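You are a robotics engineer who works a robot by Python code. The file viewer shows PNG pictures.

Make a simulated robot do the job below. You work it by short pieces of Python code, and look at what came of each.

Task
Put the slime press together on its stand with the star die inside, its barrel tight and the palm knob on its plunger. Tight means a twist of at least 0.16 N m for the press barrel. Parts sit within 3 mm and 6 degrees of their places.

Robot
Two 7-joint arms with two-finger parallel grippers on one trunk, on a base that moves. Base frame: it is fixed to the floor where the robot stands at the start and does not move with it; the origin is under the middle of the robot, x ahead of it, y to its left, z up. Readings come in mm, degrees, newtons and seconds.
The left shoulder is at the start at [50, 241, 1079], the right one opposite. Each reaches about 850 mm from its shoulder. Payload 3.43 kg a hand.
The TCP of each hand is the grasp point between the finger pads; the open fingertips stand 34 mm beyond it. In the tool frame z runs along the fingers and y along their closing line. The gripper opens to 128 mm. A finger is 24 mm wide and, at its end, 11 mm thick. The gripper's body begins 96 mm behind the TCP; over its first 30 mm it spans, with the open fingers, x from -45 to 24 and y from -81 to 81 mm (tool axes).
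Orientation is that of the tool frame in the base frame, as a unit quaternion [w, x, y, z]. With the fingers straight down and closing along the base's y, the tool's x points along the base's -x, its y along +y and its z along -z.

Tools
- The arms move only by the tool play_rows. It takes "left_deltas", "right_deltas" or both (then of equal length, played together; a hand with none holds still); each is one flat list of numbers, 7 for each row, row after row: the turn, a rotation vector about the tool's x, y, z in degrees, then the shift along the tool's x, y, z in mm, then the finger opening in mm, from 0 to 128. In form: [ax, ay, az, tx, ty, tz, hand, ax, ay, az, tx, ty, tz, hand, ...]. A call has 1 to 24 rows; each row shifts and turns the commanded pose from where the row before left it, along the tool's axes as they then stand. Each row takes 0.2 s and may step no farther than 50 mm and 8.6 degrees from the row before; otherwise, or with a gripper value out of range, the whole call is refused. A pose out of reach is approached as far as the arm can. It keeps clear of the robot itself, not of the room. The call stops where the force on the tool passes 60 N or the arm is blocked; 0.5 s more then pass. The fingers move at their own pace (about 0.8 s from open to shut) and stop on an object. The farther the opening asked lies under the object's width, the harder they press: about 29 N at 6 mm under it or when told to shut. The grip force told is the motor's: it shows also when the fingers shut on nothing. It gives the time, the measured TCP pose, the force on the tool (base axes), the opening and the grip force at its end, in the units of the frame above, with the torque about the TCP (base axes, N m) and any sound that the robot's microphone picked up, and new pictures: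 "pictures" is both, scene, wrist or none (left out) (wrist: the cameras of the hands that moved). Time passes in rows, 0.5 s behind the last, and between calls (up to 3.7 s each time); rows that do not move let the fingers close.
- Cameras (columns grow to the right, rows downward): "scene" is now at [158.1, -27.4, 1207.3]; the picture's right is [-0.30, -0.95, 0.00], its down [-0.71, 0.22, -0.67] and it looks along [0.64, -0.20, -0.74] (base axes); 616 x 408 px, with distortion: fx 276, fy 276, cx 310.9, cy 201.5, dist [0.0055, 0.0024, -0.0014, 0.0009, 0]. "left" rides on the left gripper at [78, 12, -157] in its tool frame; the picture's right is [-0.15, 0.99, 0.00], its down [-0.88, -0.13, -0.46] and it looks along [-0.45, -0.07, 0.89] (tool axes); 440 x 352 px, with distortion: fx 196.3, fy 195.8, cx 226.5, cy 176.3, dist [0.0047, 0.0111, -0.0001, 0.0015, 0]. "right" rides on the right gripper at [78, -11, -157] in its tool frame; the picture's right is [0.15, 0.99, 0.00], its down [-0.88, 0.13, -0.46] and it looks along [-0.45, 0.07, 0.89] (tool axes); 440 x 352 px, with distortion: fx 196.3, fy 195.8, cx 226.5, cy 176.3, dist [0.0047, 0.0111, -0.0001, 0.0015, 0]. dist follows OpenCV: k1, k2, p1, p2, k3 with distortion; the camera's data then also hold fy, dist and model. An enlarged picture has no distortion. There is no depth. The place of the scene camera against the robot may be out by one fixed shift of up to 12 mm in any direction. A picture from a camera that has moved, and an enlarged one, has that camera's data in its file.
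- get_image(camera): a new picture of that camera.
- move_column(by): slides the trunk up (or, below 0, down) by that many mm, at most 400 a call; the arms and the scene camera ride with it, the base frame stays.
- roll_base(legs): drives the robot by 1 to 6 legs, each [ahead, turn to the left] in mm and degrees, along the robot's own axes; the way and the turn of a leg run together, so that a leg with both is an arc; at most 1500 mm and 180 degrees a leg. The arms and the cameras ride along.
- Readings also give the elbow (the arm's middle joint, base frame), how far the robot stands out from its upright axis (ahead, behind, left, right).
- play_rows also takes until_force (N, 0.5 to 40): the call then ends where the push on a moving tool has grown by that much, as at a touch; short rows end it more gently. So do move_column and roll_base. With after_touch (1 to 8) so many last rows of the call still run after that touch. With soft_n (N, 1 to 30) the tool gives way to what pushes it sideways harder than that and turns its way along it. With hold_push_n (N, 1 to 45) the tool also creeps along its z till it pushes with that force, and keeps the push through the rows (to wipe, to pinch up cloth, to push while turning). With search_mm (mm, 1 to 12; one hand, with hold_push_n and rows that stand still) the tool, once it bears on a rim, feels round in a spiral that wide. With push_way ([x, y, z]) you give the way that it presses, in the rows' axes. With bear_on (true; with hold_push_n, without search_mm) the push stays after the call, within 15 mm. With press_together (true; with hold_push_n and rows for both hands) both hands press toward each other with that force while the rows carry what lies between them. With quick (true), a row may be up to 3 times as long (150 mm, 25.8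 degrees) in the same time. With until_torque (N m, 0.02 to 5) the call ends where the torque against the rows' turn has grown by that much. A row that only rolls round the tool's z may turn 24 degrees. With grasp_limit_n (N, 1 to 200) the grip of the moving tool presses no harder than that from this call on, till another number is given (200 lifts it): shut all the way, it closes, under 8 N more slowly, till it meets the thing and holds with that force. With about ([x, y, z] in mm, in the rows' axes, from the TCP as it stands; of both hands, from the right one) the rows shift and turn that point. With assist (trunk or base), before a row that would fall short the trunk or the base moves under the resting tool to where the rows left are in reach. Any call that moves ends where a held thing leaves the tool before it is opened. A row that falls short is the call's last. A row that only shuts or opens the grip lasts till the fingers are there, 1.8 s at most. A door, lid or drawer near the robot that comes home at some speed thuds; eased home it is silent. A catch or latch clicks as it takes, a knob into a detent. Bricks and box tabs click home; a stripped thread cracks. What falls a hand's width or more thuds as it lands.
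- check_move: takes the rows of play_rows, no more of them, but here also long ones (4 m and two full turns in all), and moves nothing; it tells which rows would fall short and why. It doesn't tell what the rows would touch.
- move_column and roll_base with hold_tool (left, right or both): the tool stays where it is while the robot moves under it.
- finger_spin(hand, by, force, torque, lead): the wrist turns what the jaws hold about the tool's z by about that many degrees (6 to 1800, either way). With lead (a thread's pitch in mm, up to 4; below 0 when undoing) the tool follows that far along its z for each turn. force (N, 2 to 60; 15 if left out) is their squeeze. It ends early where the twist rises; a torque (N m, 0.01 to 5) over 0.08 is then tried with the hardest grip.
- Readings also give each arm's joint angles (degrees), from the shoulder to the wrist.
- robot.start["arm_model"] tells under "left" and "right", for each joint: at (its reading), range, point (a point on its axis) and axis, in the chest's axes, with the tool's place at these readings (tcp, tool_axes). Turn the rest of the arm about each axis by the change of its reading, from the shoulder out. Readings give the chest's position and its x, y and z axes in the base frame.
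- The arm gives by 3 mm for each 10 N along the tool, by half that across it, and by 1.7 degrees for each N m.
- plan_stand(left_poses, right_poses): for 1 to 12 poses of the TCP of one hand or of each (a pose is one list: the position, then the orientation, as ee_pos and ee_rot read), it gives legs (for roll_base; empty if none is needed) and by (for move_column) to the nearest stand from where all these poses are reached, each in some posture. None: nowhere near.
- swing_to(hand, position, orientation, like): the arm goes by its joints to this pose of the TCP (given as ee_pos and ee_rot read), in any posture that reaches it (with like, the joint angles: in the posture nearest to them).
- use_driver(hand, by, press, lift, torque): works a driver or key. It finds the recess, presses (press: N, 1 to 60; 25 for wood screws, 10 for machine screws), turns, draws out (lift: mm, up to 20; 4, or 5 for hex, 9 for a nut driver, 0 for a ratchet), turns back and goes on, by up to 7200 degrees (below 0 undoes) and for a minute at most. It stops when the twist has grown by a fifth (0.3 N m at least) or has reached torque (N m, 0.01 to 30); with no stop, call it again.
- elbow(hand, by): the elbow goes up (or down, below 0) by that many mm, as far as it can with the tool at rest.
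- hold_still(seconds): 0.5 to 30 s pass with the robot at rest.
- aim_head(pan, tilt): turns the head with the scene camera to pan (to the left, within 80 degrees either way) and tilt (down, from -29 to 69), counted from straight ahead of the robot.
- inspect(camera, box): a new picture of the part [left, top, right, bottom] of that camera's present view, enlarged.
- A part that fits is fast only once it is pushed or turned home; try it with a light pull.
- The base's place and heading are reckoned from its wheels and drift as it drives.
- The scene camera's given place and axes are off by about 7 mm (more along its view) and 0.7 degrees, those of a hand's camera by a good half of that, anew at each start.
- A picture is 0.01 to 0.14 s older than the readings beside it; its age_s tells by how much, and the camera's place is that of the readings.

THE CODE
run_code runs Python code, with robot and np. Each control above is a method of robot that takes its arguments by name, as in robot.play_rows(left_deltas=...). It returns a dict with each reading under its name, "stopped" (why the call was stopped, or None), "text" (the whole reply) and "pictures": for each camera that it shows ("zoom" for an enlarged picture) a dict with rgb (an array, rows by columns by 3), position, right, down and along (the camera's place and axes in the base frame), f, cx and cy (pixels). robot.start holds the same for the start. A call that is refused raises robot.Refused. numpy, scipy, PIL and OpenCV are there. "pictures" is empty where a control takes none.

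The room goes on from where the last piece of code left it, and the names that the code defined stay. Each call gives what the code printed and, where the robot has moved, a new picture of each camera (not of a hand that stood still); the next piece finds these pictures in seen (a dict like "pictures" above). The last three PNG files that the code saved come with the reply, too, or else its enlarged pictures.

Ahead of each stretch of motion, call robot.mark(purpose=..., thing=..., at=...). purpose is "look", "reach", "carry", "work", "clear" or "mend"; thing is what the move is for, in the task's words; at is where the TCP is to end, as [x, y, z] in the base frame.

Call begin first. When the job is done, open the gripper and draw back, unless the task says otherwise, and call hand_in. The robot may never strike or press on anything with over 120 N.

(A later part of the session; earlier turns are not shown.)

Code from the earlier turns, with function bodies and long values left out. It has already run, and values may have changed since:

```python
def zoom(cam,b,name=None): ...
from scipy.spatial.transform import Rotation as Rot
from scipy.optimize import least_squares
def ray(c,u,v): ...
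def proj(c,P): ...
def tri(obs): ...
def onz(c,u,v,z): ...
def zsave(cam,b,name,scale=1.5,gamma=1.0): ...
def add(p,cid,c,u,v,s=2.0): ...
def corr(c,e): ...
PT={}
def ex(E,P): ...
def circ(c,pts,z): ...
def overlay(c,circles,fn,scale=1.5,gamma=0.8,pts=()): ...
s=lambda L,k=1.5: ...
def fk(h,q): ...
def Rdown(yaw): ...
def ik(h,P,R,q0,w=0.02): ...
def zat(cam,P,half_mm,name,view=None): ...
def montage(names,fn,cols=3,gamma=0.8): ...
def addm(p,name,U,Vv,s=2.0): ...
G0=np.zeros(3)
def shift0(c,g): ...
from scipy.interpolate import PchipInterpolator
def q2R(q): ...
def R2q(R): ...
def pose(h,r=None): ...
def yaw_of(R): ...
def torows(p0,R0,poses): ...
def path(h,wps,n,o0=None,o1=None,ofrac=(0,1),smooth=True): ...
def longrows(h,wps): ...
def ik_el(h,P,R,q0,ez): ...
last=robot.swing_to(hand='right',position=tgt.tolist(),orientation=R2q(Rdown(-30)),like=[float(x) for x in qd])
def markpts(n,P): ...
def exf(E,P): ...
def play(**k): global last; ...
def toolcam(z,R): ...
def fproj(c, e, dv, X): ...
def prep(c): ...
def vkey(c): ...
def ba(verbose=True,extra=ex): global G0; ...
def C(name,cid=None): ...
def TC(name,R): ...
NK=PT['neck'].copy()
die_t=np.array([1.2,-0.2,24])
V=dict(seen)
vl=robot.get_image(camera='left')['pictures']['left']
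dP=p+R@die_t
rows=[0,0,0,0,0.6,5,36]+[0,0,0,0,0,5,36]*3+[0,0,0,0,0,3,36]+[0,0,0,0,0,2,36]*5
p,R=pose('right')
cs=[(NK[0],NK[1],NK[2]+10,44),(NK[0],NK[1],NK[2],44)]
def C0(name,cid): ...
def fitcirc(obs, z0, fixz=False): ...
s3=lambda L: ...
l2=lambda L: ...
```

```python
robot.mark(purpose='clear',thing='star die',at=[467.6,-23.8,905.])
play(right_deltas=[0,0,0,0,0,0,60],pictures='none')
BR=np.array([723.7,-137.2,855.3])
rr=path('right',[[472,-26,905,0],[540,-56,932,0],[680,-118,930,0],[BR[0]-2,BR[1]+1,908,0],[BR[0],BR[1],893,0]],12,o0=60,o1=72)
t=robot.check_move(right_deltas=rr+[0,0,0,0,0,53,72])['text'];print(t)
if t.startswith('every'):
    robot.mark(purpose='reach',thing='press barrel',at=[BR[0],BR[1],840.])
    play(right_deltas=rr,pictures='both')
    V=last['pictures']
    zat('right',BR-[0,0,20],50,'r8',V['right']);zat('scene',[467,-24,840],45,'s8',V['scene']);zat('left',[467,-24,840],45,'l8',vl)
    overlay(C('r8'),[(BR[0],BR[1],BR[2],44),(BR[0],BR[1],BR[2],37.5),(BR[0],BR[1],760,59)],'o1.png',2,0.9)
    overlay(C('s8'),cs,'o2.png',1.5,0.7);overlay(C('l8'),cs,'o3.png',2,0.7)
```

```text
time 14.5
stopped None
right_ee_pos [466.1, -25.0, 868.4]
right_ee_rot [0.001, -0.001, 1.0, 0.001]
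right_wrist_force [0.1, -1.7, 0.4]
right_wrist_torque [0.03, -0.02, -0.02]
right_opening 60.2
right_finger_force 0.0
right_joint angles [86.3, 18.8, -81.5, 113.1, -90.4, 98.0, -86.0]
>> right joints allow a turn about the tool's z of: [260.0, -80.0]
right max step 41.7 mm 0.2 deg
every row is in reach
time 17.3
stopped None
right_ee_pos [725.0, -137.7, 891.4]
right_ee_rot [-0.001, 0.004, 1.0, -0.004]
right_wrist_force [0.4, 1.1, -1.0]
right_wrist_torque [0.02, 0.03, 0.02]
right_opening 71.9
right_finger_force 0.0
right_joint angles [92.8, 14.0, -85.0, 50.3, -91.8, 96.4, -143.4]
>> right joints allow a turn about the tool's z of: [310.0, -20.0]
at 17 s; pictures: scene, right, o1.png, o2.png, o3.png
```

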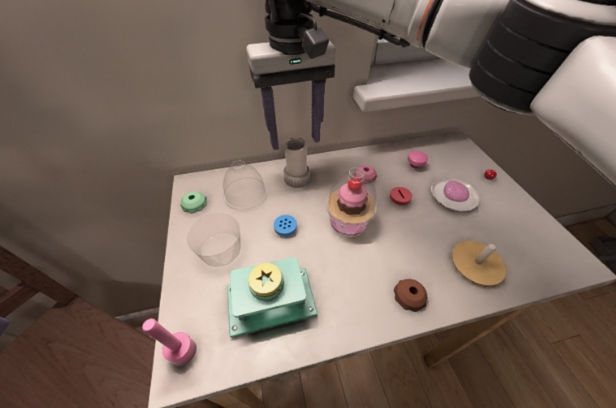

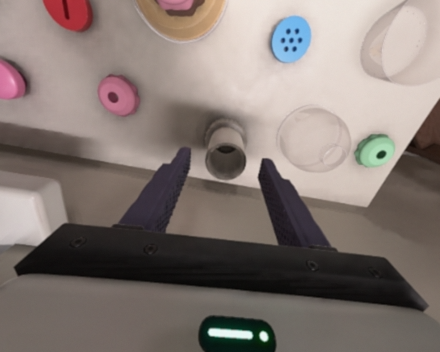

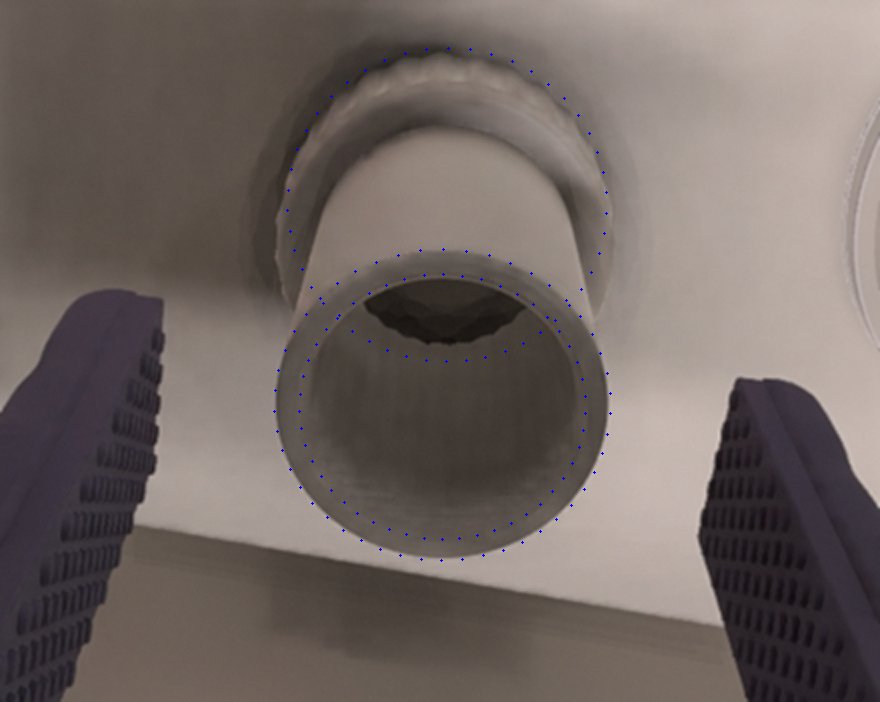

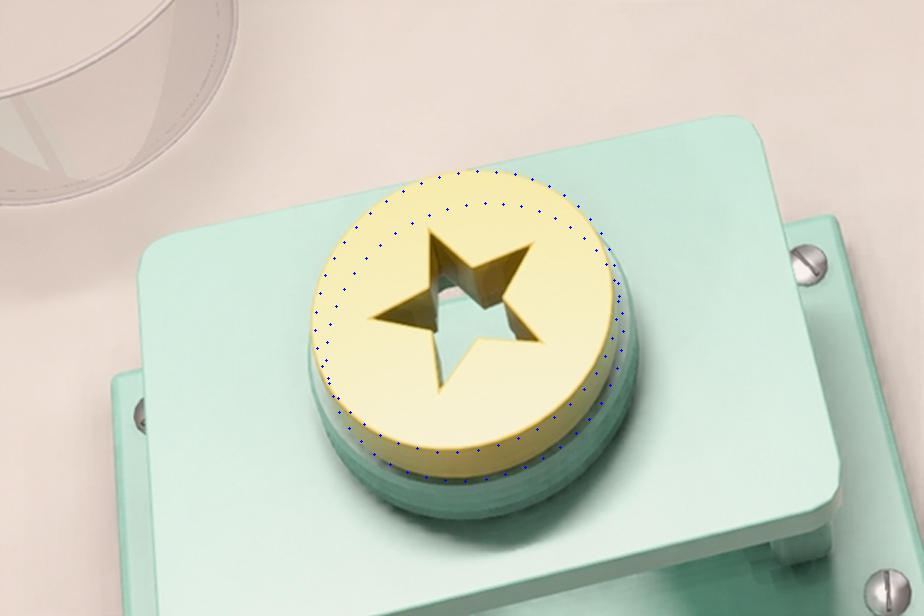

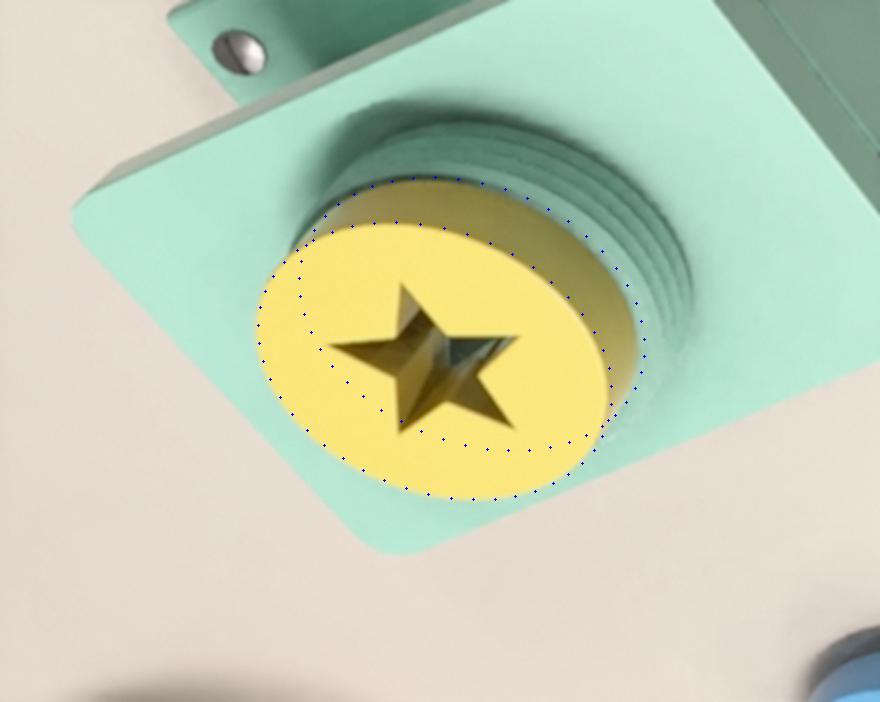

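```python
p,R=pose('right')
tc=TC('r8',R)
for zt in (35,36,37):
    print(zt,circ(tc,s([(277,405),(443,251),(609,402),(443,557),(325,297),(560,512)],2),zt),circ(tc,s([(304,403),(443,277),(583,402),(443,535)],2),zt))
print('pred',R.T@(BR-p),'R',np.round(R,4))
zat('left',[467,-2,828],16,'l8t',vl);zat('scene',[445,-24,828],16,'s8t',V['scene'])
overlay(C('l8t'),[(NK[0],NK[1],z,49.5) for z in (832,829,826,823,820)],'o1.png',2,1.0)
overlay(C('s8t'),[(NK[0],NK[1],z,49.5) for z in (832,829,826,823,820)],'o2.png',1.5,0.6)
```

```text
35 (array([ 0.6,  0.8, 43. ]), array([ 0.1, -0. ,  0.1, -0. , -0. , -0. ])) (array([ 0.6,  0.8, 36.2]), array([-0.,  0., -0.,  0.]))
36 (array([ 0.1,  0.8, 43.2]), array([ 0.1, -0. ,  0.1, -0. , -0. , -0. ])) (array([ 0.2,  0.9, 36.4]), array([-0.,  0., -0.,  0.]))
37 (array([-0.3,  0.9, 43.4]), array([ 0.1, -0. ,  0.1, -0. , -0. , -0. ])) (array([-0.3,  0.9, 36.6]), array([-0.,  0., -0.,  0.]))
pred [ 1.23291721  0.778658   36.09741829] R [[-1.      0.008  -0.002 ]
 [ 0.008   0.9999 -0.008 ]
 [ 0.002  -0.008  -1.    ]]
at 17 s; pictures: o1.png, o2.png
```

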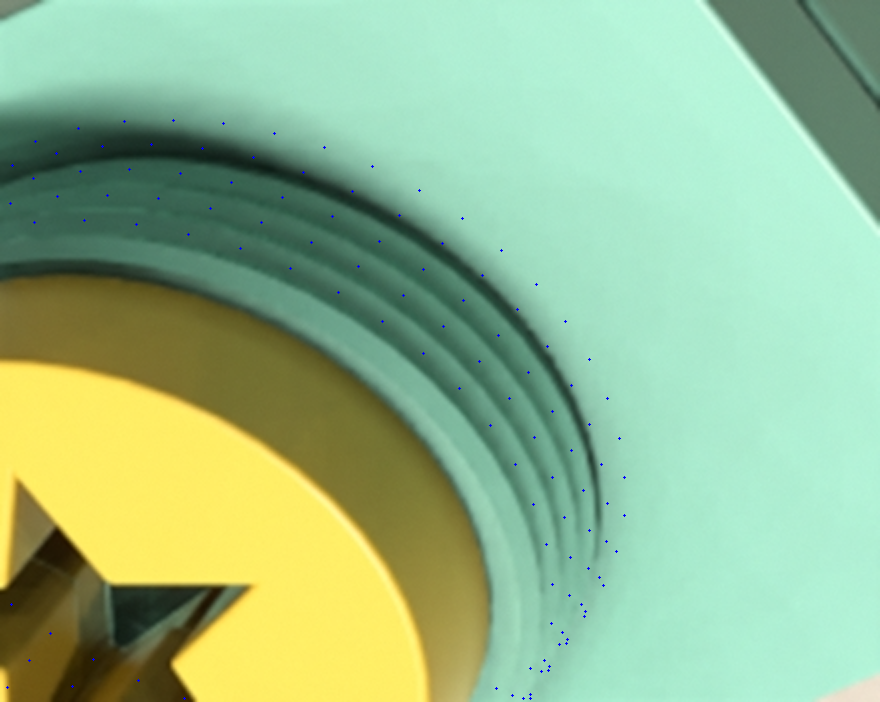

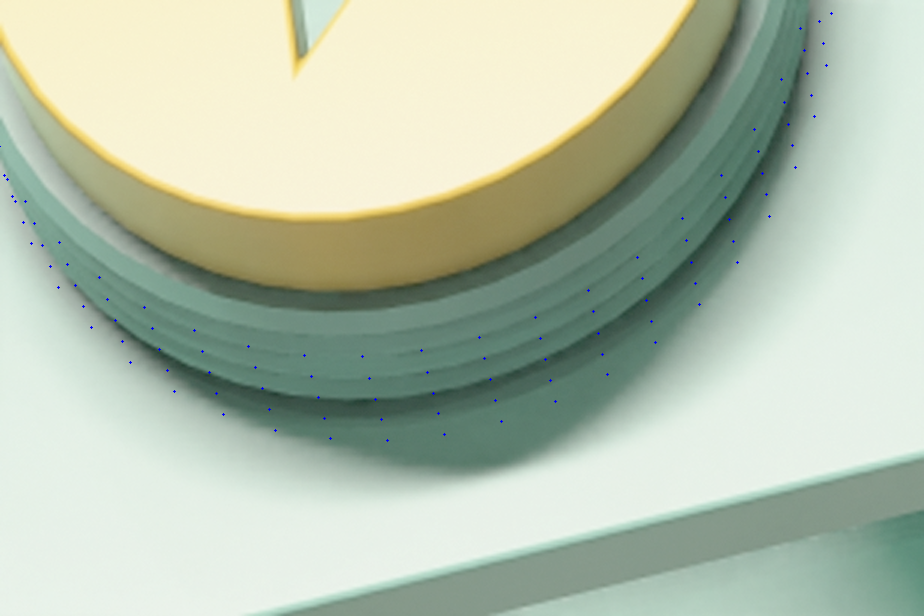

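```python
bx=p+R@[0.1,0.8,36]
rr=path('right',[[bx[0],bx[1],840,0]],5,o0=72,o1=58)
play(right_deltas=rr+[0,0,0,0,0,0,34]+[0,0,0,0,0,0,34],pictures='both')
p,R=pose('right');pg=p.copy()
zat('right',p+[0,0,-10],50,'r9',last['pictures']['right'])
bt=R.T@(np.array([bx[0],bx[1],855.3])-p);print(bt)
overlay(TC('r9',R),[(0,0,bt[2],43.5),(0,0,bt[2],36.5),(0,0,bt[2]+95.5,59)],'o1.png',2,0.9)
```

```text
right max step 12.9 mm 0.5 deg
time 19.5
stopped None
right_ee_pos [724.0, -137.0, 840.4]
right_ee_rot [0.001, -0.002, 1.0, 0.0]
right_wrist_force [-0.1, 0.8, -0.5]
right_wrist_torque [-0.04, 0.01, 0.04]
right_opening 42.9
right_finger_force 26.3
right_joint angles [88.1, 14.8, -86.3, 51.9, -93.4, 91.3, -143.2]
>> right joints allow a turn about the tool's z of: [310.0, -20.0]
[ -0.86229091  -0.19034401 -14.89830446]
at 20 s; pictures: scene, right, o1.png
```

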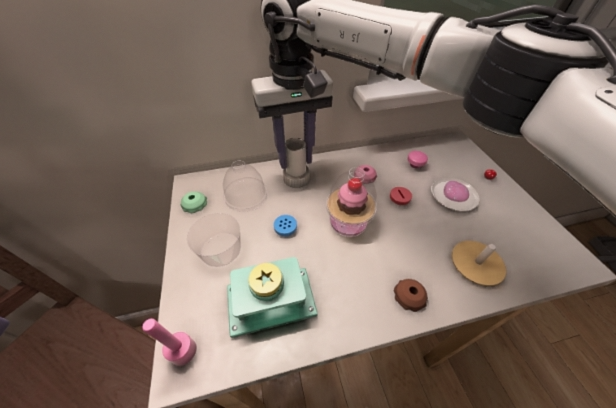

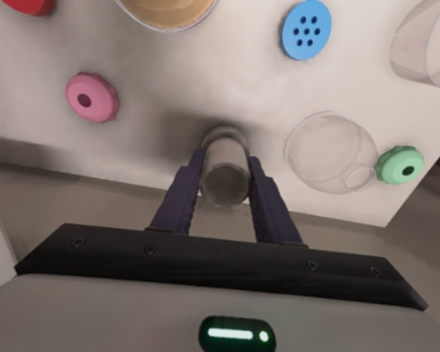

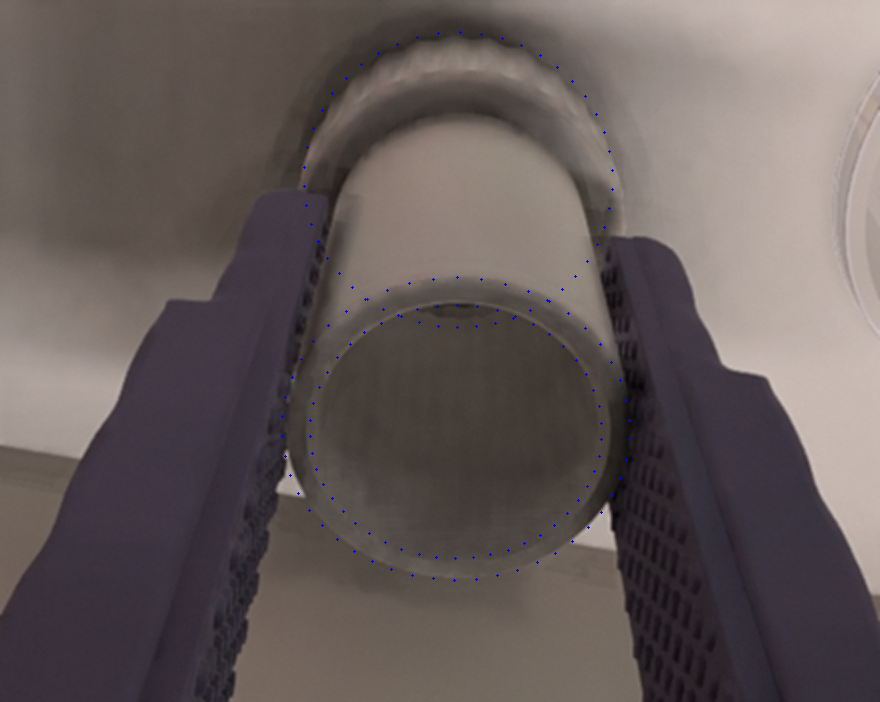

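```python
robot.mark(purpose='carry',thing='press barrel',at=[NK[0],NK[1],910.])
rr=path('right',[[718,-135,890,0],[650,-105,940,0],[530,-52,958,0],[NK[0]+2,NK[1]-1,950,0],[NK[0],NK[1],937,0]],14,o0=34)
t=robot.check_move(right_deltas=rr)['text'];print(t)
play(right_deltas=rr,pictures='both')
V=last['pictures'];p,R=pose('right')
zat('right',[460,-24,860],60,'r10',V['right']);zat('scene',[467,-24,870],60,'s10',V['scene']);zat('left',[467,-24,870],60,'l10',vl)
b0=p+R@[0,0,80.6];b1=p+R@[0,0,-14.9];print(b0,b1)
cs=[(b0[0],b0[1],b0[2],59),(b1[0],b1[1],b1[2],43.5),(NK[0],NK[1],NK[2]+10,44)]
overlay(C('r10'),cs,'o1.png',2,0.8,pts=[PT['sFR'],PT['sFL']]);overlay(C('s10'),cs,'o2.png',1.5,0.7,pts=[PT['sFR'],PT['sFL']]);overlay(C('l10'),cs,'o3.png',2,0.8,pts=[PT['sFR'],PT['sFL']])
```

```text
right max step 36.7 mm 0.1 deg
every row is in reach
time 22.7
stopped None
right_ee_pos [465.1, -24.8, 939.7]
right_ee_rot [-0.003, -0.002, 1.0, 0.003]
right_wrist_force [-0.3, -0.2, -1.3]
right_wrist_torque [0.02, 0.0, 0.02]
right_opening 42.9
right_finger_force 26.4
right_joint angles [101.4, 19.1, -83.4, 110.0, -76.0, 95.6, -87.9]
>> right joints allow a turn about the tool's z of: [310.0, -80.0]
[464.61544346 -24.31737782 859.10290154] [465.18957683 -24.88921924 954.59946361]
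at 23 s; pictures: scene, right, o1.png, o2.png, o3.png
```

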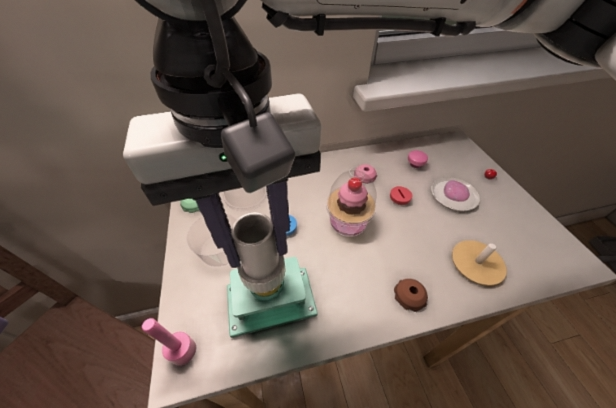

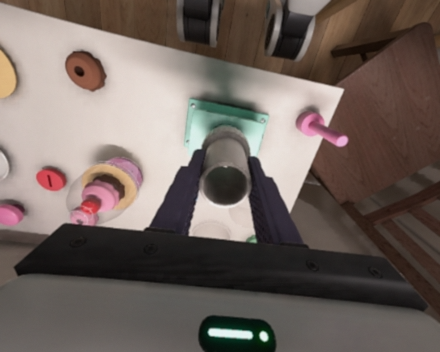

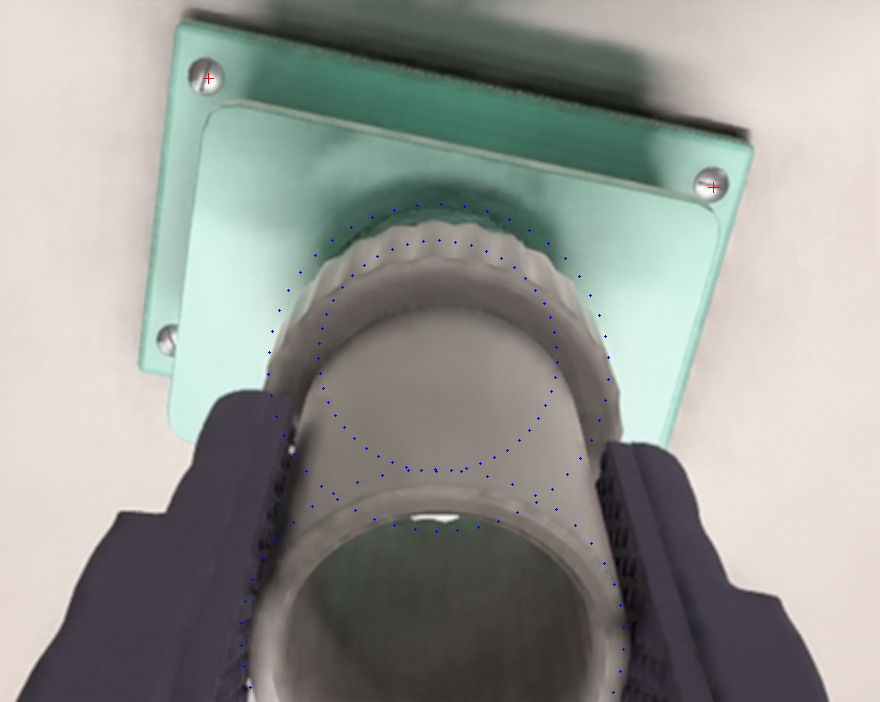

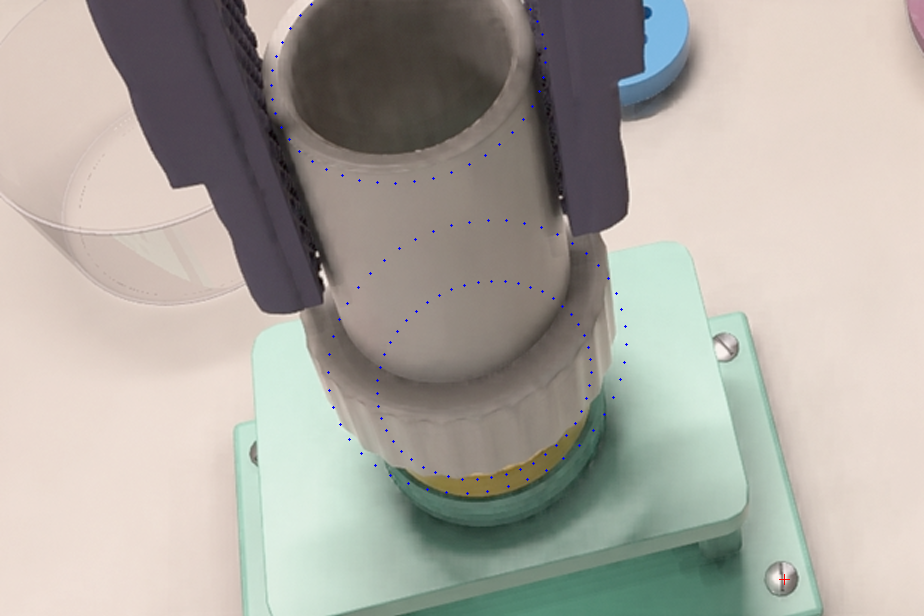

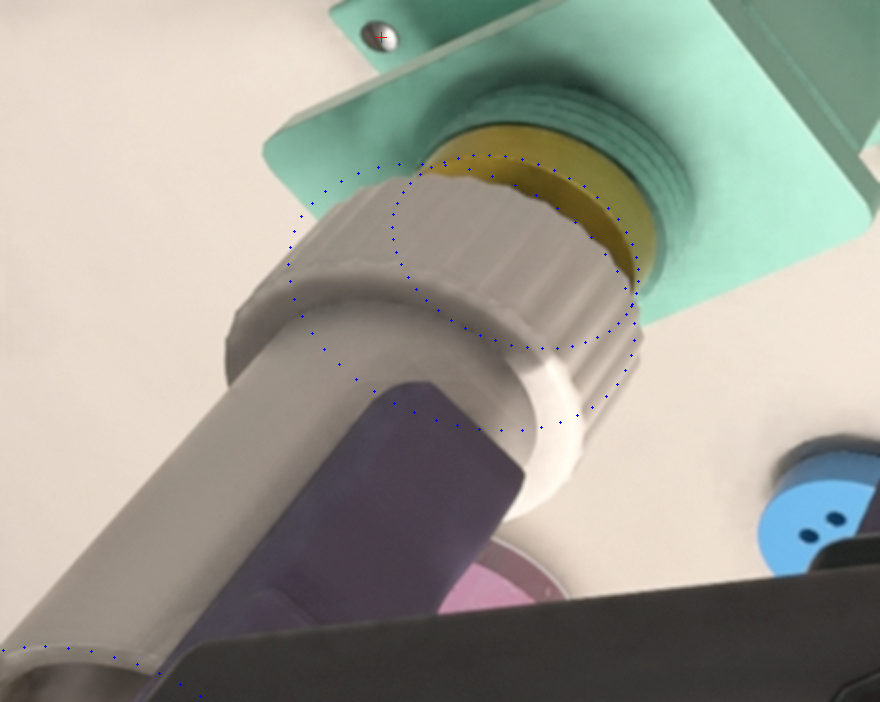

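```python
def screwfix(name,obs,k):
    c=C(name);d=np.mean([PT[n]-onz(c,*s([uv],k)[0],PT[n][2]) for n,uv in obs],0);c['position']=c['position']+d;print(name,'shift',np.round(d,1));return c
cr=screwfix('r10',[('sFR',(206,76)),('sFL',(711,185))],2);c_s=screwfix('s10',[('sFR',(781,578))],1.5);cl=screwfix('l10',[('sFR',(379,36))],2)
ob=[(cr,s([(335,250),(385,228),(440,220),(500,231),(550,260)],2)),(c_s,s([(350,428),(400,468),(475,475),(545,452),(598,392),(614,335)],1.5)),(cl,s([(345,205),(400,177),(460,177),(540,198),(600,243),(635,295)],2))]
print('bottom',fitcirc(ob,859),fitcirc(ob,859,True))
ob=[(cr,s([(251,630),(330,512),(440,484),(560,520),(627,640)],2)),(c_s,s([(263,75),(300,142),(385,168),(480,138),(535,45)],1.5)),(cl,s([(0,655),(60,646),(130,661),(160,676)],2))]
print('top',fitcirc(ob,954.6))
```

```text
r10 shift [0.3 0.5 0. ]
s10 shift [-0.3 -0.5  0. ]
l10 shift [0.3 0.1 0. ]
bottom (array([467.4, -23.9, 858.2,  57.8]), np.float64(0.96)) (array([467.5, -23.7, 859. ,  58.5]), np.float64(1.07))
top (array([466.8, -24. , 954.4,  42.7]), np.float64(1.01))
at 23 s; pictures: none, as the robot has not moved
```

```python
rows=[0,0,0,0.3,-0.2,5,34]+[0,0,0,0,0,5,34]*3+[0,0,0,0,0,3,34]+[0,0,0,0,0,2,34]*8
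play(right_deltas=rows,until_force=5,pictures='both')
V=last['pictures'];p,R=pose('right')
zat('scene',[467,-24,850],55,'s11',V['scene']);zat('left',[467,-24,850],50,'l11',vl)
zb=p[2]-80.6;print('bottom z',zb)
cs=[(NK[0],NK[1],zb,58),(NK[0],NK[1],833,49.5)]
overlay(C('s11'),cs,'o2.png',1.5,0.7,pts=[PT['sFR'],PT['sFL']]);overlay(C('l11'),cs,'o3.png',2,0.8,pts=[PT['sFR'],PT['sFL']])
```

```text
time 25.0
stopped stopped in row 9 (right hand): the force on the tool changed by as much as was asked; the commanded pose now lies on the row's line, as far along as the tool got
right_ee_pos [466.4, -26.2, 914.4]
right_ee_rot [-0.003, -0.002, 1.0, 0.002]
right_wrist_force [-0.2, 0.2, 0.4]
right_wrist_torque [-0.04, 0.07, -0.05]
right_opening 42.9
right_finger_force 26.0
right_joint angles [98.8, 19.4, -85.5, 111.5, -79.1, 93.6, -87.4]
>> right joints allow a turn about the tool's z of: [310.0, -80.0]
>> stopped in row 9 (right hand): the force on the tool changed by as much as was asked; the commanded pose now lies on the row's line, as far along as the tool got
bottom z 833.8
at 25 s; pictures: scene, right, o2.png, o3.png
```

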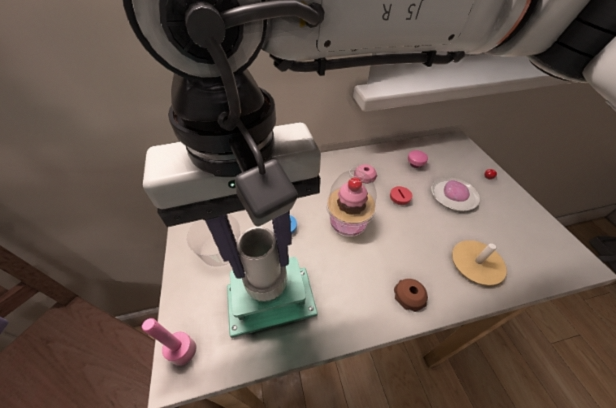

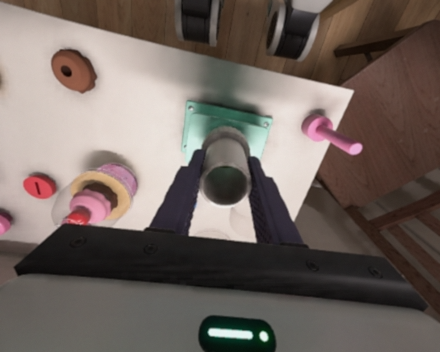

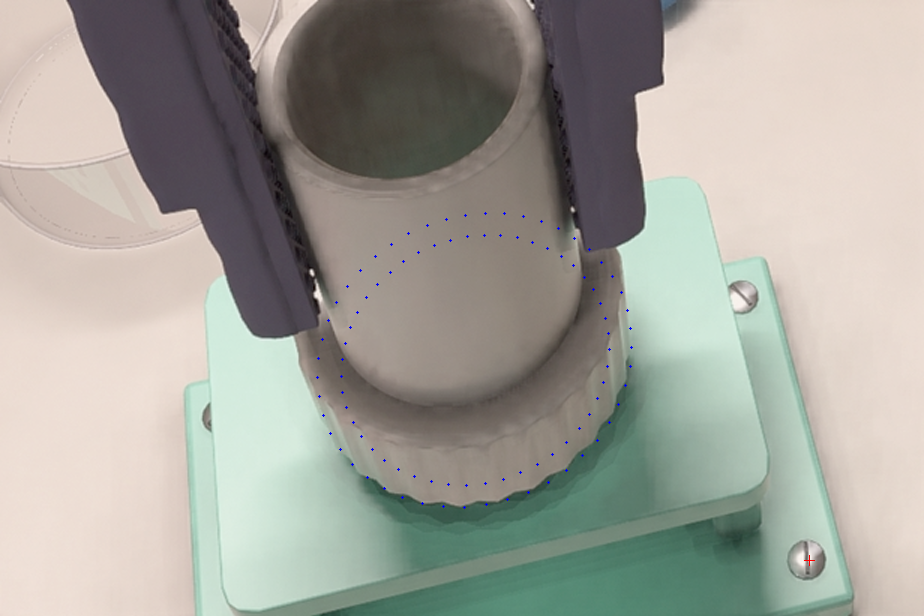

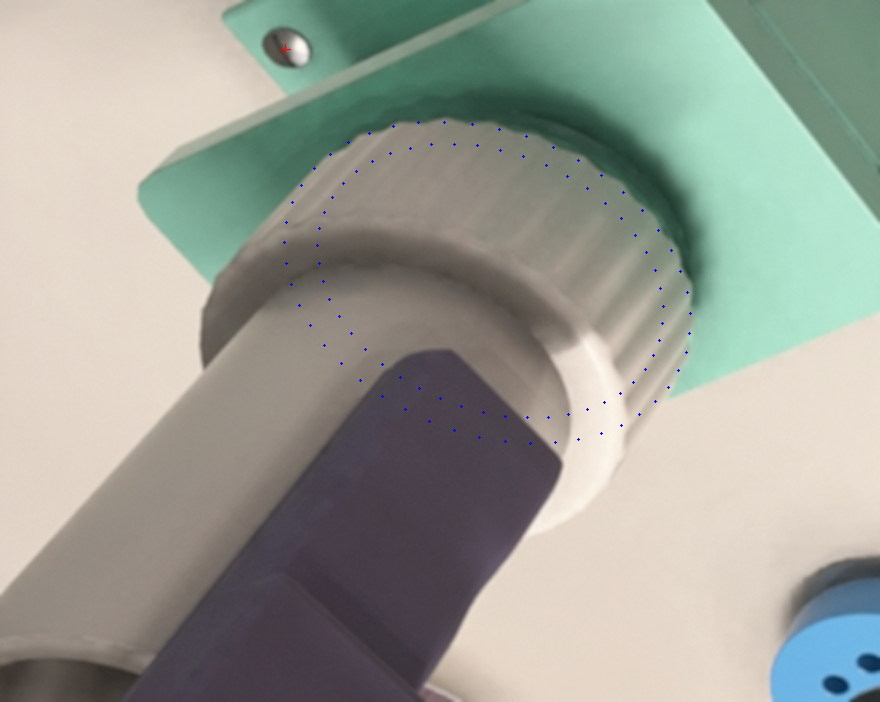

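```python
robot.mark(purpose='work',thing='press barrel',at=[NK[0],NK[1],905.])
z0=last['right_ee_pos'][2]
rows=[]
for a in [10,18]+[22]*9+[14]: rows+=[0,0,a,0,0,a*3/360,34]
print(robot.check_move(right_deltas=rows)['text'])
play(right_deltas=rows,hold_push_n=5,until_torque=0.15,pictures='both')
V=last['pictures'];p,R=pose('right');print('yaw',yaw_of(R),'sunk',z0-p[2])
zat('scene',[467,-24,850],55,'s12',V['scene']);zat('left',[467,-24,850],50,'l12',vl)
overlay(C('s12'),cs,'o2.png',1.5,0.7,pts=[PT['sFR'],PT['sFL']]);overlay(C('l12'),cs,'o3.png',2,0.8,pts=[PT['sFR'],PT['sFL']])
```

```text
every row is in reach
time 27.9
stopped None
right_ee_pos [467.3, -24.1, 911.3]
right_ee_rot [0.002, 0.867, -0.498, 0.003]
right_wrist_force [0.3, -3.4, 5.5]
right_wrist_torque [-0.34, -0.1, 0.05]
right_opening 42.9
right_finger_force 25.8
right_joint angles [112.8, 18.4, -99.9, 111.6, -70.7, 80.5, 149.4]
>> right joints allow a turn about the tool's z of: [70.0, -320.0]
yaw 120.25445689465288 sunk 3.1000000000000227
at 28 s; pictures: scene, right, o2.png, o3.png
```

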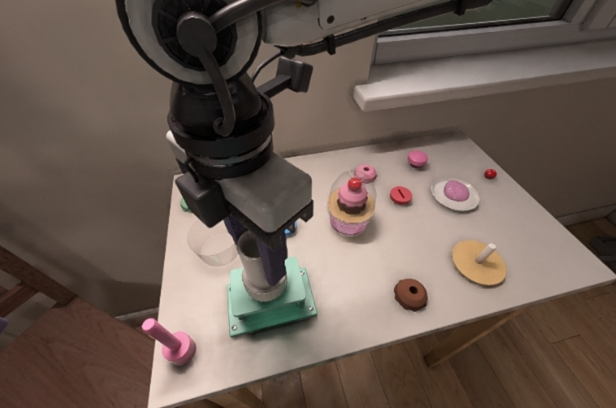

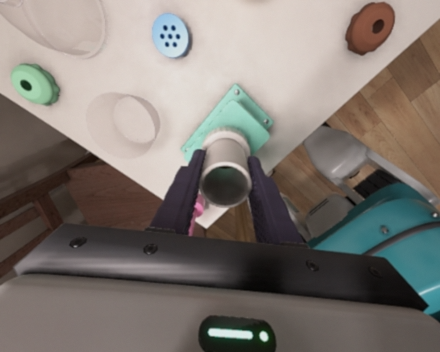

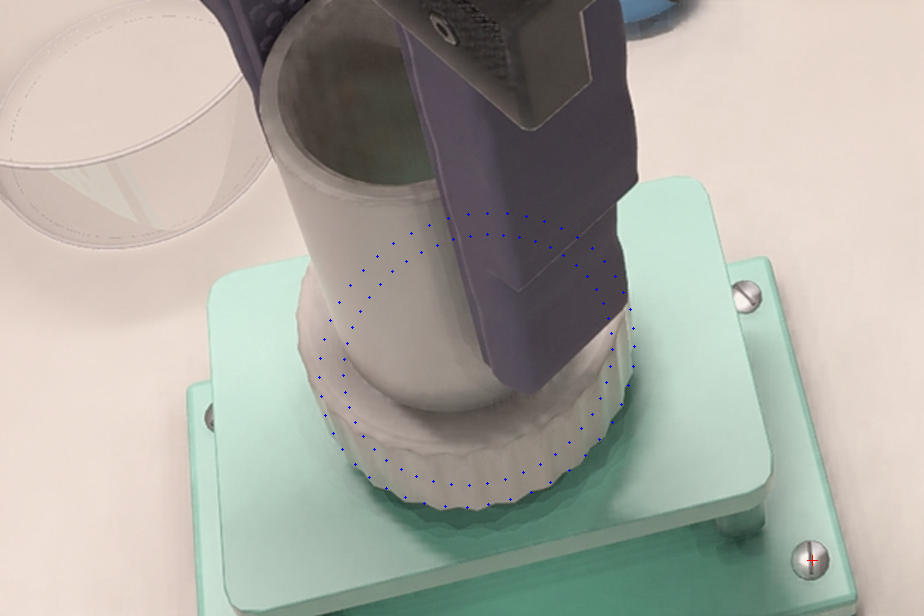

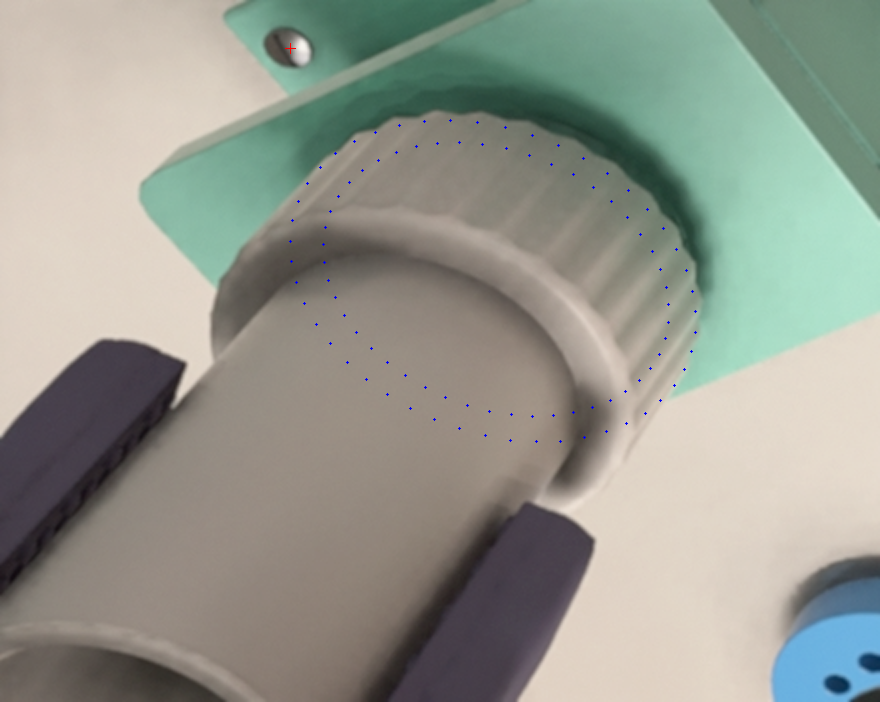

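```python
def brow(h,dp,drot=(0,0,0),o=34):
    p,R=pose(h);return [float(x) for x in list(R.T@np.array(drot,float))+list(R.T@np.array(dp,float))+[o]]
play(right_deltas=brow('right',[0,-1.0,0.5],(-0.15,0,0)),pictures='none')
last=robot.finger_spin(hand='right',by=1260,force=20,torque=0.24,lead=3);print(last['text'])
```

```text
time 28.3
stopped None
right_ee_pos [467.3, -24.1, 911.3]
right_ee_rot [0.001, 0.867, -0.498, 0.003]
right_wrist_force [2.0, 0.4, 3.7]
right_wrist_torque [-0.41, -0.05, 0.03]
right_opening 42.9
right_finger_force 25.6
right_joint angles [112.9, 18.4, -99.9, 111.6, -70.7, 80.5, 149.4]
>> right joints allow a turn about the tool's z of: [70.0, -320.0]
time: 95.5
left_ee_pos: [437.8, 223.7, 977.6]
left_ee_rot: [0.0, 0.173, 0.985, 0.001]
left_wrist_force: [0.0, -0.7, 0.3]
left_mean force: [0.17, 0.0, -0.09]
left_wrist_torque: [0.02, -0.02, -0.03]
left_opening: 49.4
left_finger_force: 0.0
left_joint angles: [107.0, 58.3, -78.8, 128.0, 113.2, -104.2, 53.6]
left_elbow: [337.6, 493.7, 1133.9]
right_ee_pos: [467.3, -24.7, 905.3]
right_ee_rot: [-0.001, 0.863, 0.505, 0.001]
right_wrist_force: [1.4, 0.4, -0.2]
right_mean force: [-0.18, -0.11, -0.18]
right_wrist_torque: [0.03, -0.01, -0.02]
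right_opening: 65.5
right_finger_force: 0.1
right_joint angles: [116.8, 17.8, -104.8, 112.1, -68.1, 75.3, 27.5]
right_elbow: [439.1, -318.2, 1208.9]
trunk travel left (down, up): [-249.0, 152.0]
robot x, y, heading: [116.9, 0.7, 0.1]
stands out: [418.0, 280.0, 556.0, 376.0]
chest position: [117.7, 1.2, 1077.7]
chest axes: [[1.0, -0.0001, 0.0], [0.0001, 1.0, 0.0], [0.0, 0.0, 1.0]]
head pan, tilt: [-17.3, 48.0]
fingers rolled: 824.0
strokes: 7
stopped: the twist at the wrist rose to the torque asked for
at 96 s; pictures: scene, right
```

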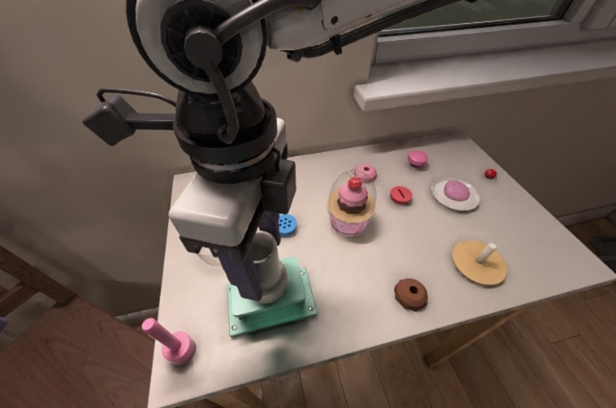

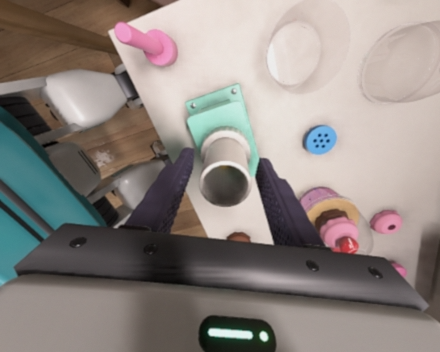

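```python
V=dict(seen);p,R=pose('right');print('yaw',yaw_of(R))
vl=robot.get_image(camera='left')['pictures']['left']
zat('scene',[467,-24,870],70,'s13',V['scene']);zat('left',[467,-24,865],70,'l13',vl);zat('right',[467,-24,890],55,'r13',V['right'])
cs=[(NK[0],NK[1],824,58),(NK[0],NK[1],919.5,43.5),(NK[0],NK[1],919.5,36.5)]
overlay(C('r13'),cs,'o1.png',2,1,pts=[PT['sBL'],PT['sFL']]);overlay(C('s13'),cs,'o2.png',1.5,0.7,pts=[PT['sFR'],PT['sFL']]);overlay(C('l13'),cs,'o3.png',2,0.8,pts=[PT['sFR'],PT['sFL']])
```

```text
yaw -119.33044448578228
at 96 s; pictures: o1.png, o2.png, o3.png
```

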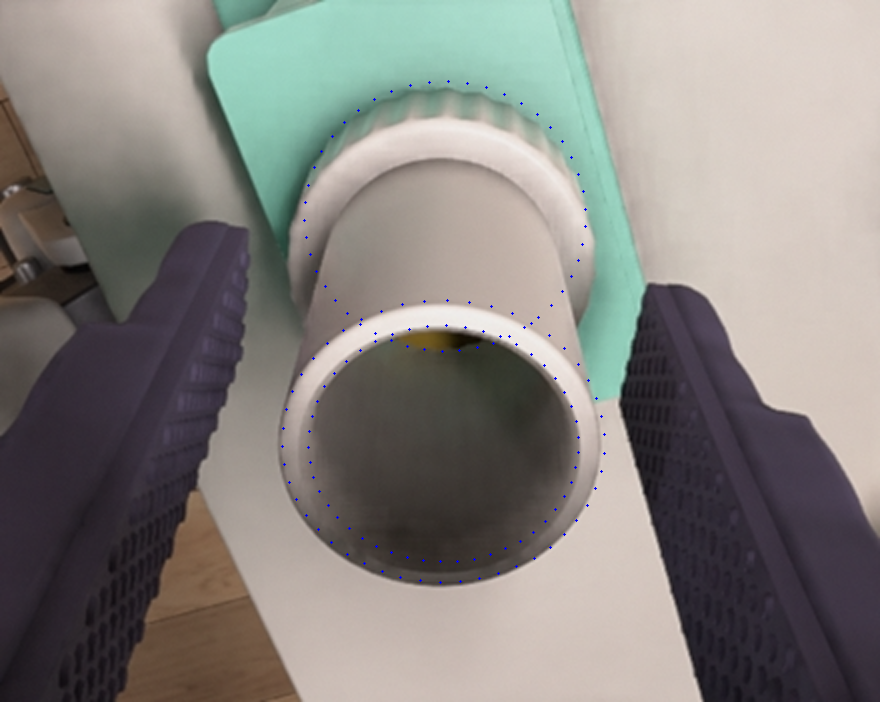

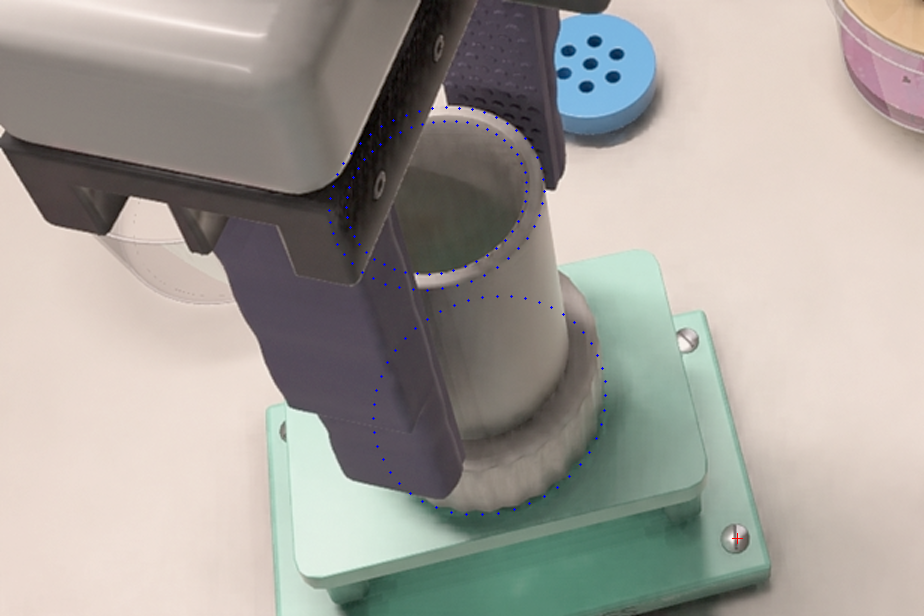

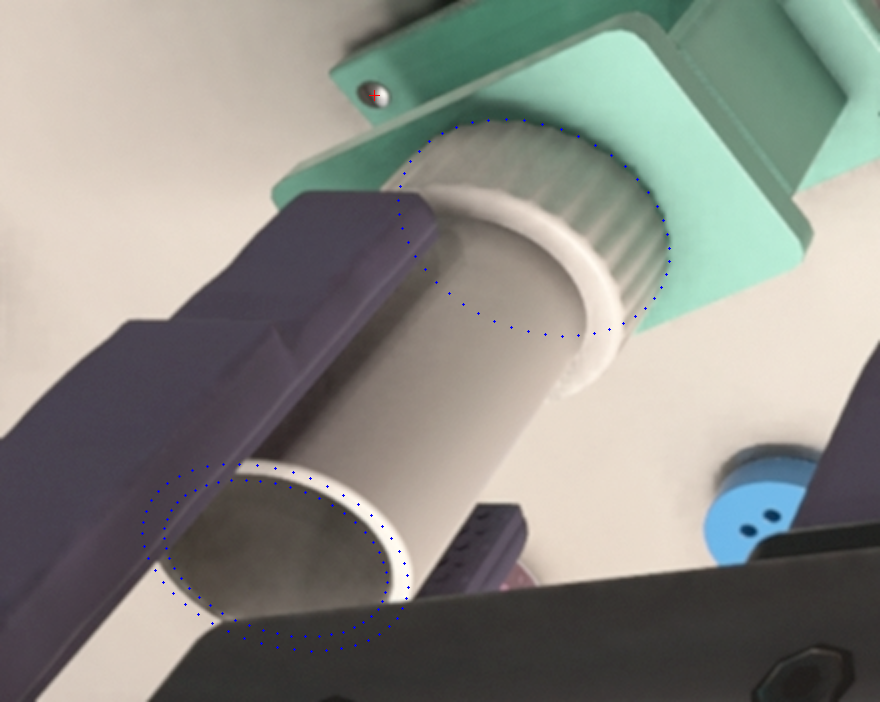

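```python
zat('scene',[775,-300,900],90,'s13sill',V['scene'])
kx=PT['knob']
r2=lambda L:[(u-440,v-351) for u,v in L]
print('cap lower edge',fitcirc([(C0('knob2','S'),s([(262,340),(330,402),(400,428),(480,437),(570,420),(625,380)])),(C('s3knob'),[(u,v-411) for u,v in [(173,672),(220,721),(280,744),(340,750),(400,737),(434,708)]]),(C('r2knob'),r2([(595,447),(645,431),(700,447),(735,483)])),(C('l2knob'),r2([(620,438),(665,432),(720,450),(760,487),(777,530)]))],775))
print('cap upper edge',fitcirc([(C0('knob2','S'),s([(270,240),(320,175),(430,152),(560,185),(650,285)])),(C('s3knob'),[(u,v-411) for u,v in [(181,595),(220,550),(290,538),(380,562),(450,645)]]),(C('r2knob'),r2([(561,512),(590,565),(660,593),(720,568)])),(C('l2knob'),r2([(566,500),(595,560),(650,591),(700,597)]))],785))
print('stem base',fitcirc([(C0('knob2','S'),s([(316,450),(360,485),(430,498),(490,487),(517,455)])),(C('s3knob'),[(u,v-411) for u,v in [(205,740),(240,770),(285,779),(325,772),(343,755)]]),(C('l2knob'),r2([(735,441),(762,460),(777,490)]))],760,True))
montage(['s13sill'],'m1.png',1,0.7)
```

```text
cap lower edge (array([ 688.2, -416.6,  774.8,   44.4]), np.float64(1.03))
cap upper edge (array([ 688. , -416.3,  784.5,   43.3]), np.float64(0.74))
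stem base (array([ 687.5, -415.8,  760. ,   24.4]), np.float64(0.6))
m1.png cell 616 411
at 96 s; pictures: m1.png
```

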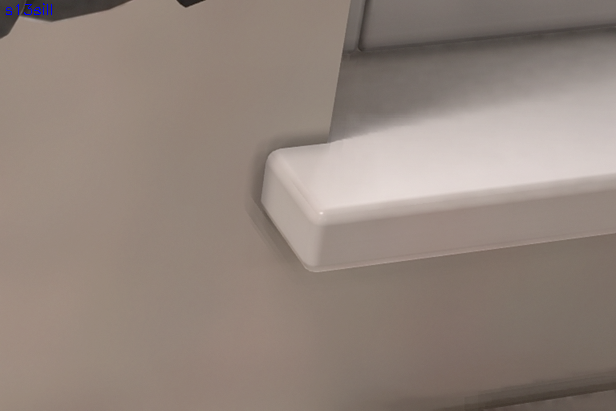

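```python
sc=tri([(C0('sill','S'),224/1.5,277/1.5),(C('s13sill'),321,213)]);print('sill corner',sc)
print(np.round(onz(C('s13sill'),615,176,sc[0][2]),1), np.round(onz(C0('sill','S'),730/1.5,220/1.5,sc[0][2]),1))
KN=np.array([688.1,-416.4,784.5]);PL=PT['ptop'].copy()
n=20
rr=path('right',[[468,-26,960,-117],[500,-75,1000,-95],[610,-270,985,-40],[675,-400,900,-7],[KN[0]-1,KN[1],865,-4],[KN[0],KN[1],850,-4]],n,o0=65.5,o1=64)
ll=[0,0,0,0,0,0,50]*10+path('left',[[434,135,955,-25],[PL[0],PL[1]+1,932,-28],[PL[0],PL[1],918,-28]],10,o0=50,o1=36)
print(robot.check_move(right_deltas=rr+[0,0,0,0,0,42,64],left_deltas=ll+[0,0,0,0,0,37,36])['text'])
A=np.array(rr).reshape(-1,7);P_,R_=pose('right')
for a in A:
    P_=P_+R_@a[3:6];R_=R_@Rot.from_rotvec(np.radians(a[:3])).as_matrix();print(np.round(P_),round(yaw_of(R_)),round(np.linalg.norm(a[3:6])),np.round(a[:3],1))
```

```text
sill corner (array([ 762.3, -298.1,  904.4]), [0.2, 0.2])
[ 754.6 -439.7  904.4] [ 749.7 -555.9  904.4]
right max step 42.3 mm 13.7 deg
left max step 19.7 mm 1.9 deg
every row is in reach
[467. -25. 913.] -119 8 [-0.  -0.2 -0. ]
[467. -25. 932.] -119 19 [ 0.   0.  -0.5]
[468. -26. 956.] -117 24 [ 0.   0.  -1.4]
[476. -38. 981.] -111 29 [ 0.   0.  -6.7]
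[497. -70. 999.] -97 42 [  0.    0.  -13.7]
[ 515.  -99. 1000.] -87 34 [  0.    0.  -10.3]
[ 533. -130.  998.] -77 36 [ 0.   0.  -9.7]
[ 552. -163.  996.] -68 38 [ 0.   0.  -9.3]
[ 571. -197.  994.] -59 39 [ 0.   0.  -8.9]
[ 589. -230.  990.] -50 38 [ 0.   0.  -8.5]
[ 606. -262.  986.] -42 36 [ 0.   0.  -8.2]
[ 621. -293.  979.] -34 35 [ 0.   0.  -8.2]
[ 637. -325.  965.] -25 38 [ 0.   0.  -8.5]
[ 651. -355.  944.] -18 39 [ 0.   0.  -7.9]
[ 664. -380.  922.] -11 36 [ 0.   0.  -6.2]
[ 674. -398.  903.] -7 28 [ 0.   0.  -3.9]
[ 682. -411.  884.] -5 24 [ 0.   0.  -2.4]
[ 687. -416.  867.] -4 19 [ 0.  0. -1.]
[ 688. -416.  855.] -4 12 [ 0.  0. -0.]
[ 688. -416.  850.] -4 5 [0. 0. 0.]
at 96 s; pictures: scene
```

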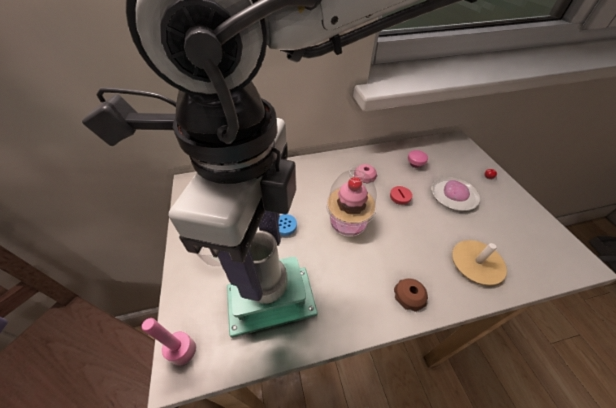

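```python
def path2(h,wps,n,yaw1,yfrac=(0,1),o0=None,o1=None,ofrac=(0,1)):
    """eased path by arc length through wps (xyz); the yaw turns evenly over yfrac of the rows"""
    p0,R0=pose(h);y0=yaw_of(R0);W=np.array([list(p0)]+[list(w) for w in wps],float)
    d=np.r_[0,np.cumsum(np.linalg.norm(np.diff(W,axis=0),axis=1)+1e-6)];f=PchipInterpolator(d,W)
    Pd=f(np.linspace(0,d[-1],600));sl=np.r_[0,np.cumsum(np.linalg.norm(np.diff(Pd,axis=0),axis=1))]
    t=(np.arange(n)+.5)/n;v=np.minimum(1,np.minimum(t/0.17,(1-t)/0.3))**0.8;S=np.cumsum(v)/v.sum()
    ty=(t-yfrac[0])/(yfrac[1]-yfrac[0]);vy=np.clip(np.minimum(ty/0.12,(1-ty)/0.12),0,1);Y=np.cumsum(vy)/vy.sum()
    o0=last[h+'_opening'] if o0 is None else o0;o1=o0 if o1 is None else o1;P=[]
    for i in range(n):
        a=np.clip(((i+1)/n-ofrac[0])/(ofrac[1]-ofrac[0]),0,1)
        P.append((np.array([np.interp(S[i]*sl[-1],sl,Pd[:,k]) for k in range(3)]),Rdown(y0+(yaw1-y0)*Y[i]),float(o0+(o1-o0)*a)))
    rows=torows(p0,R0,P);A=np.array(rows).reshape(-1,7)
    print(h,'max step %.1f mm %.1f deg'%(np.linalg.norm(A[:,3:6],axis=1).max(),np.linalg.norm(A[:,:3],axis=1).max()))
    return rows
rr=path2('right',[[468,-26,960],[500,-75,998],[610,-270,980],[675,-400,900],[KN[0],KN[1],850],[KN[0],KN[1],805]],22,-4,(0.03,0.8),o0=65.5,o1=65.5)
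ll=[0,0,0,0,0,0,50]*10+path2('left',[[434,135,955],[PL[0],PL[1]+1,925],[PL[0],PL[1],905],[PL[0],PL[1],881]],12,-28,(0,0.7),o0=50,o1=36,ofrac=(0,0.7))
t=robot.check_move(right_deltas=rr,left_deltas=ll)['text'];print(t)
if t.startswith('every'):
    robot.mark(purpose='reach',thing='plunger and palm knob',at=[PL[0],PL[1],881.])
    play(right_deltas=rr,left_deltas=ll,pictures='both')
    V=last['pictures'];p,R=pose('right');pl,Rl=pose('left')
    zat('right',KN,40,'r14',V['right']);zat('left',PL-[0,0,25],40,'l14',V['left']);zat('scene',PL-[0,0,15],45,'s14',V['scene'])
    overlay(TC('r14',R),[(0,0,20.5,44),(0,0,30.2,44)],'o1.png',2,1)
    overlay(TC('l14',Rl),[(0,0,7,13.5),(0,0,91.5,35)],'o2.png',2,1)
    overlay(C('s14'),[(PL[0],PL[1],PL[2],13.5)],'o3.png',1.5,0.7,pts=[pl+Rl@[0,sy*18,34] for sy in(1,-1)])
```

```text
right max step 35.7 mm 7.7 deg
left max step 18.7 mm 1.1 deg
every row is in reach
time 100.5
stopped None
left_ee_pos [434.4, 106.5, 883.5]
left_ee_rot [0.003, 0.241, 0.971, 0.001]
left_wrist_force [-0.3, -0.2, 0.5]
left_wrist_torque [0.01, -0.04, -0.01]
left_opening 36.7
left_finger_force 0.0
left_joint angles [97.1, 36.0, -88.5, 128.7, 97.8, -90.8, 64.9]
right_ee_pos [687.8, -417.0, 804.8]
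right_ee_rot [0.001, 0.036, 0.999, 0.002]
right_wrist_force [0.1, 0.2, 0.7]
right_wrist_torque [-0.01, -0.01, 0.0]
right_opening 65.5
right_finger_force 0.0
right_joint angles [90.6, 47.5, -99.4, 59.3, -84.9, 82.4, -164.4]
>> left joints allow a turn about the tool's z of: [230.0, -110.0]
>> right joints allow a turn about the tool's z of: [340.0, 0.0]
at 101 s; pictures: scene, right, left, o1.png, o2.png, o3.png
```

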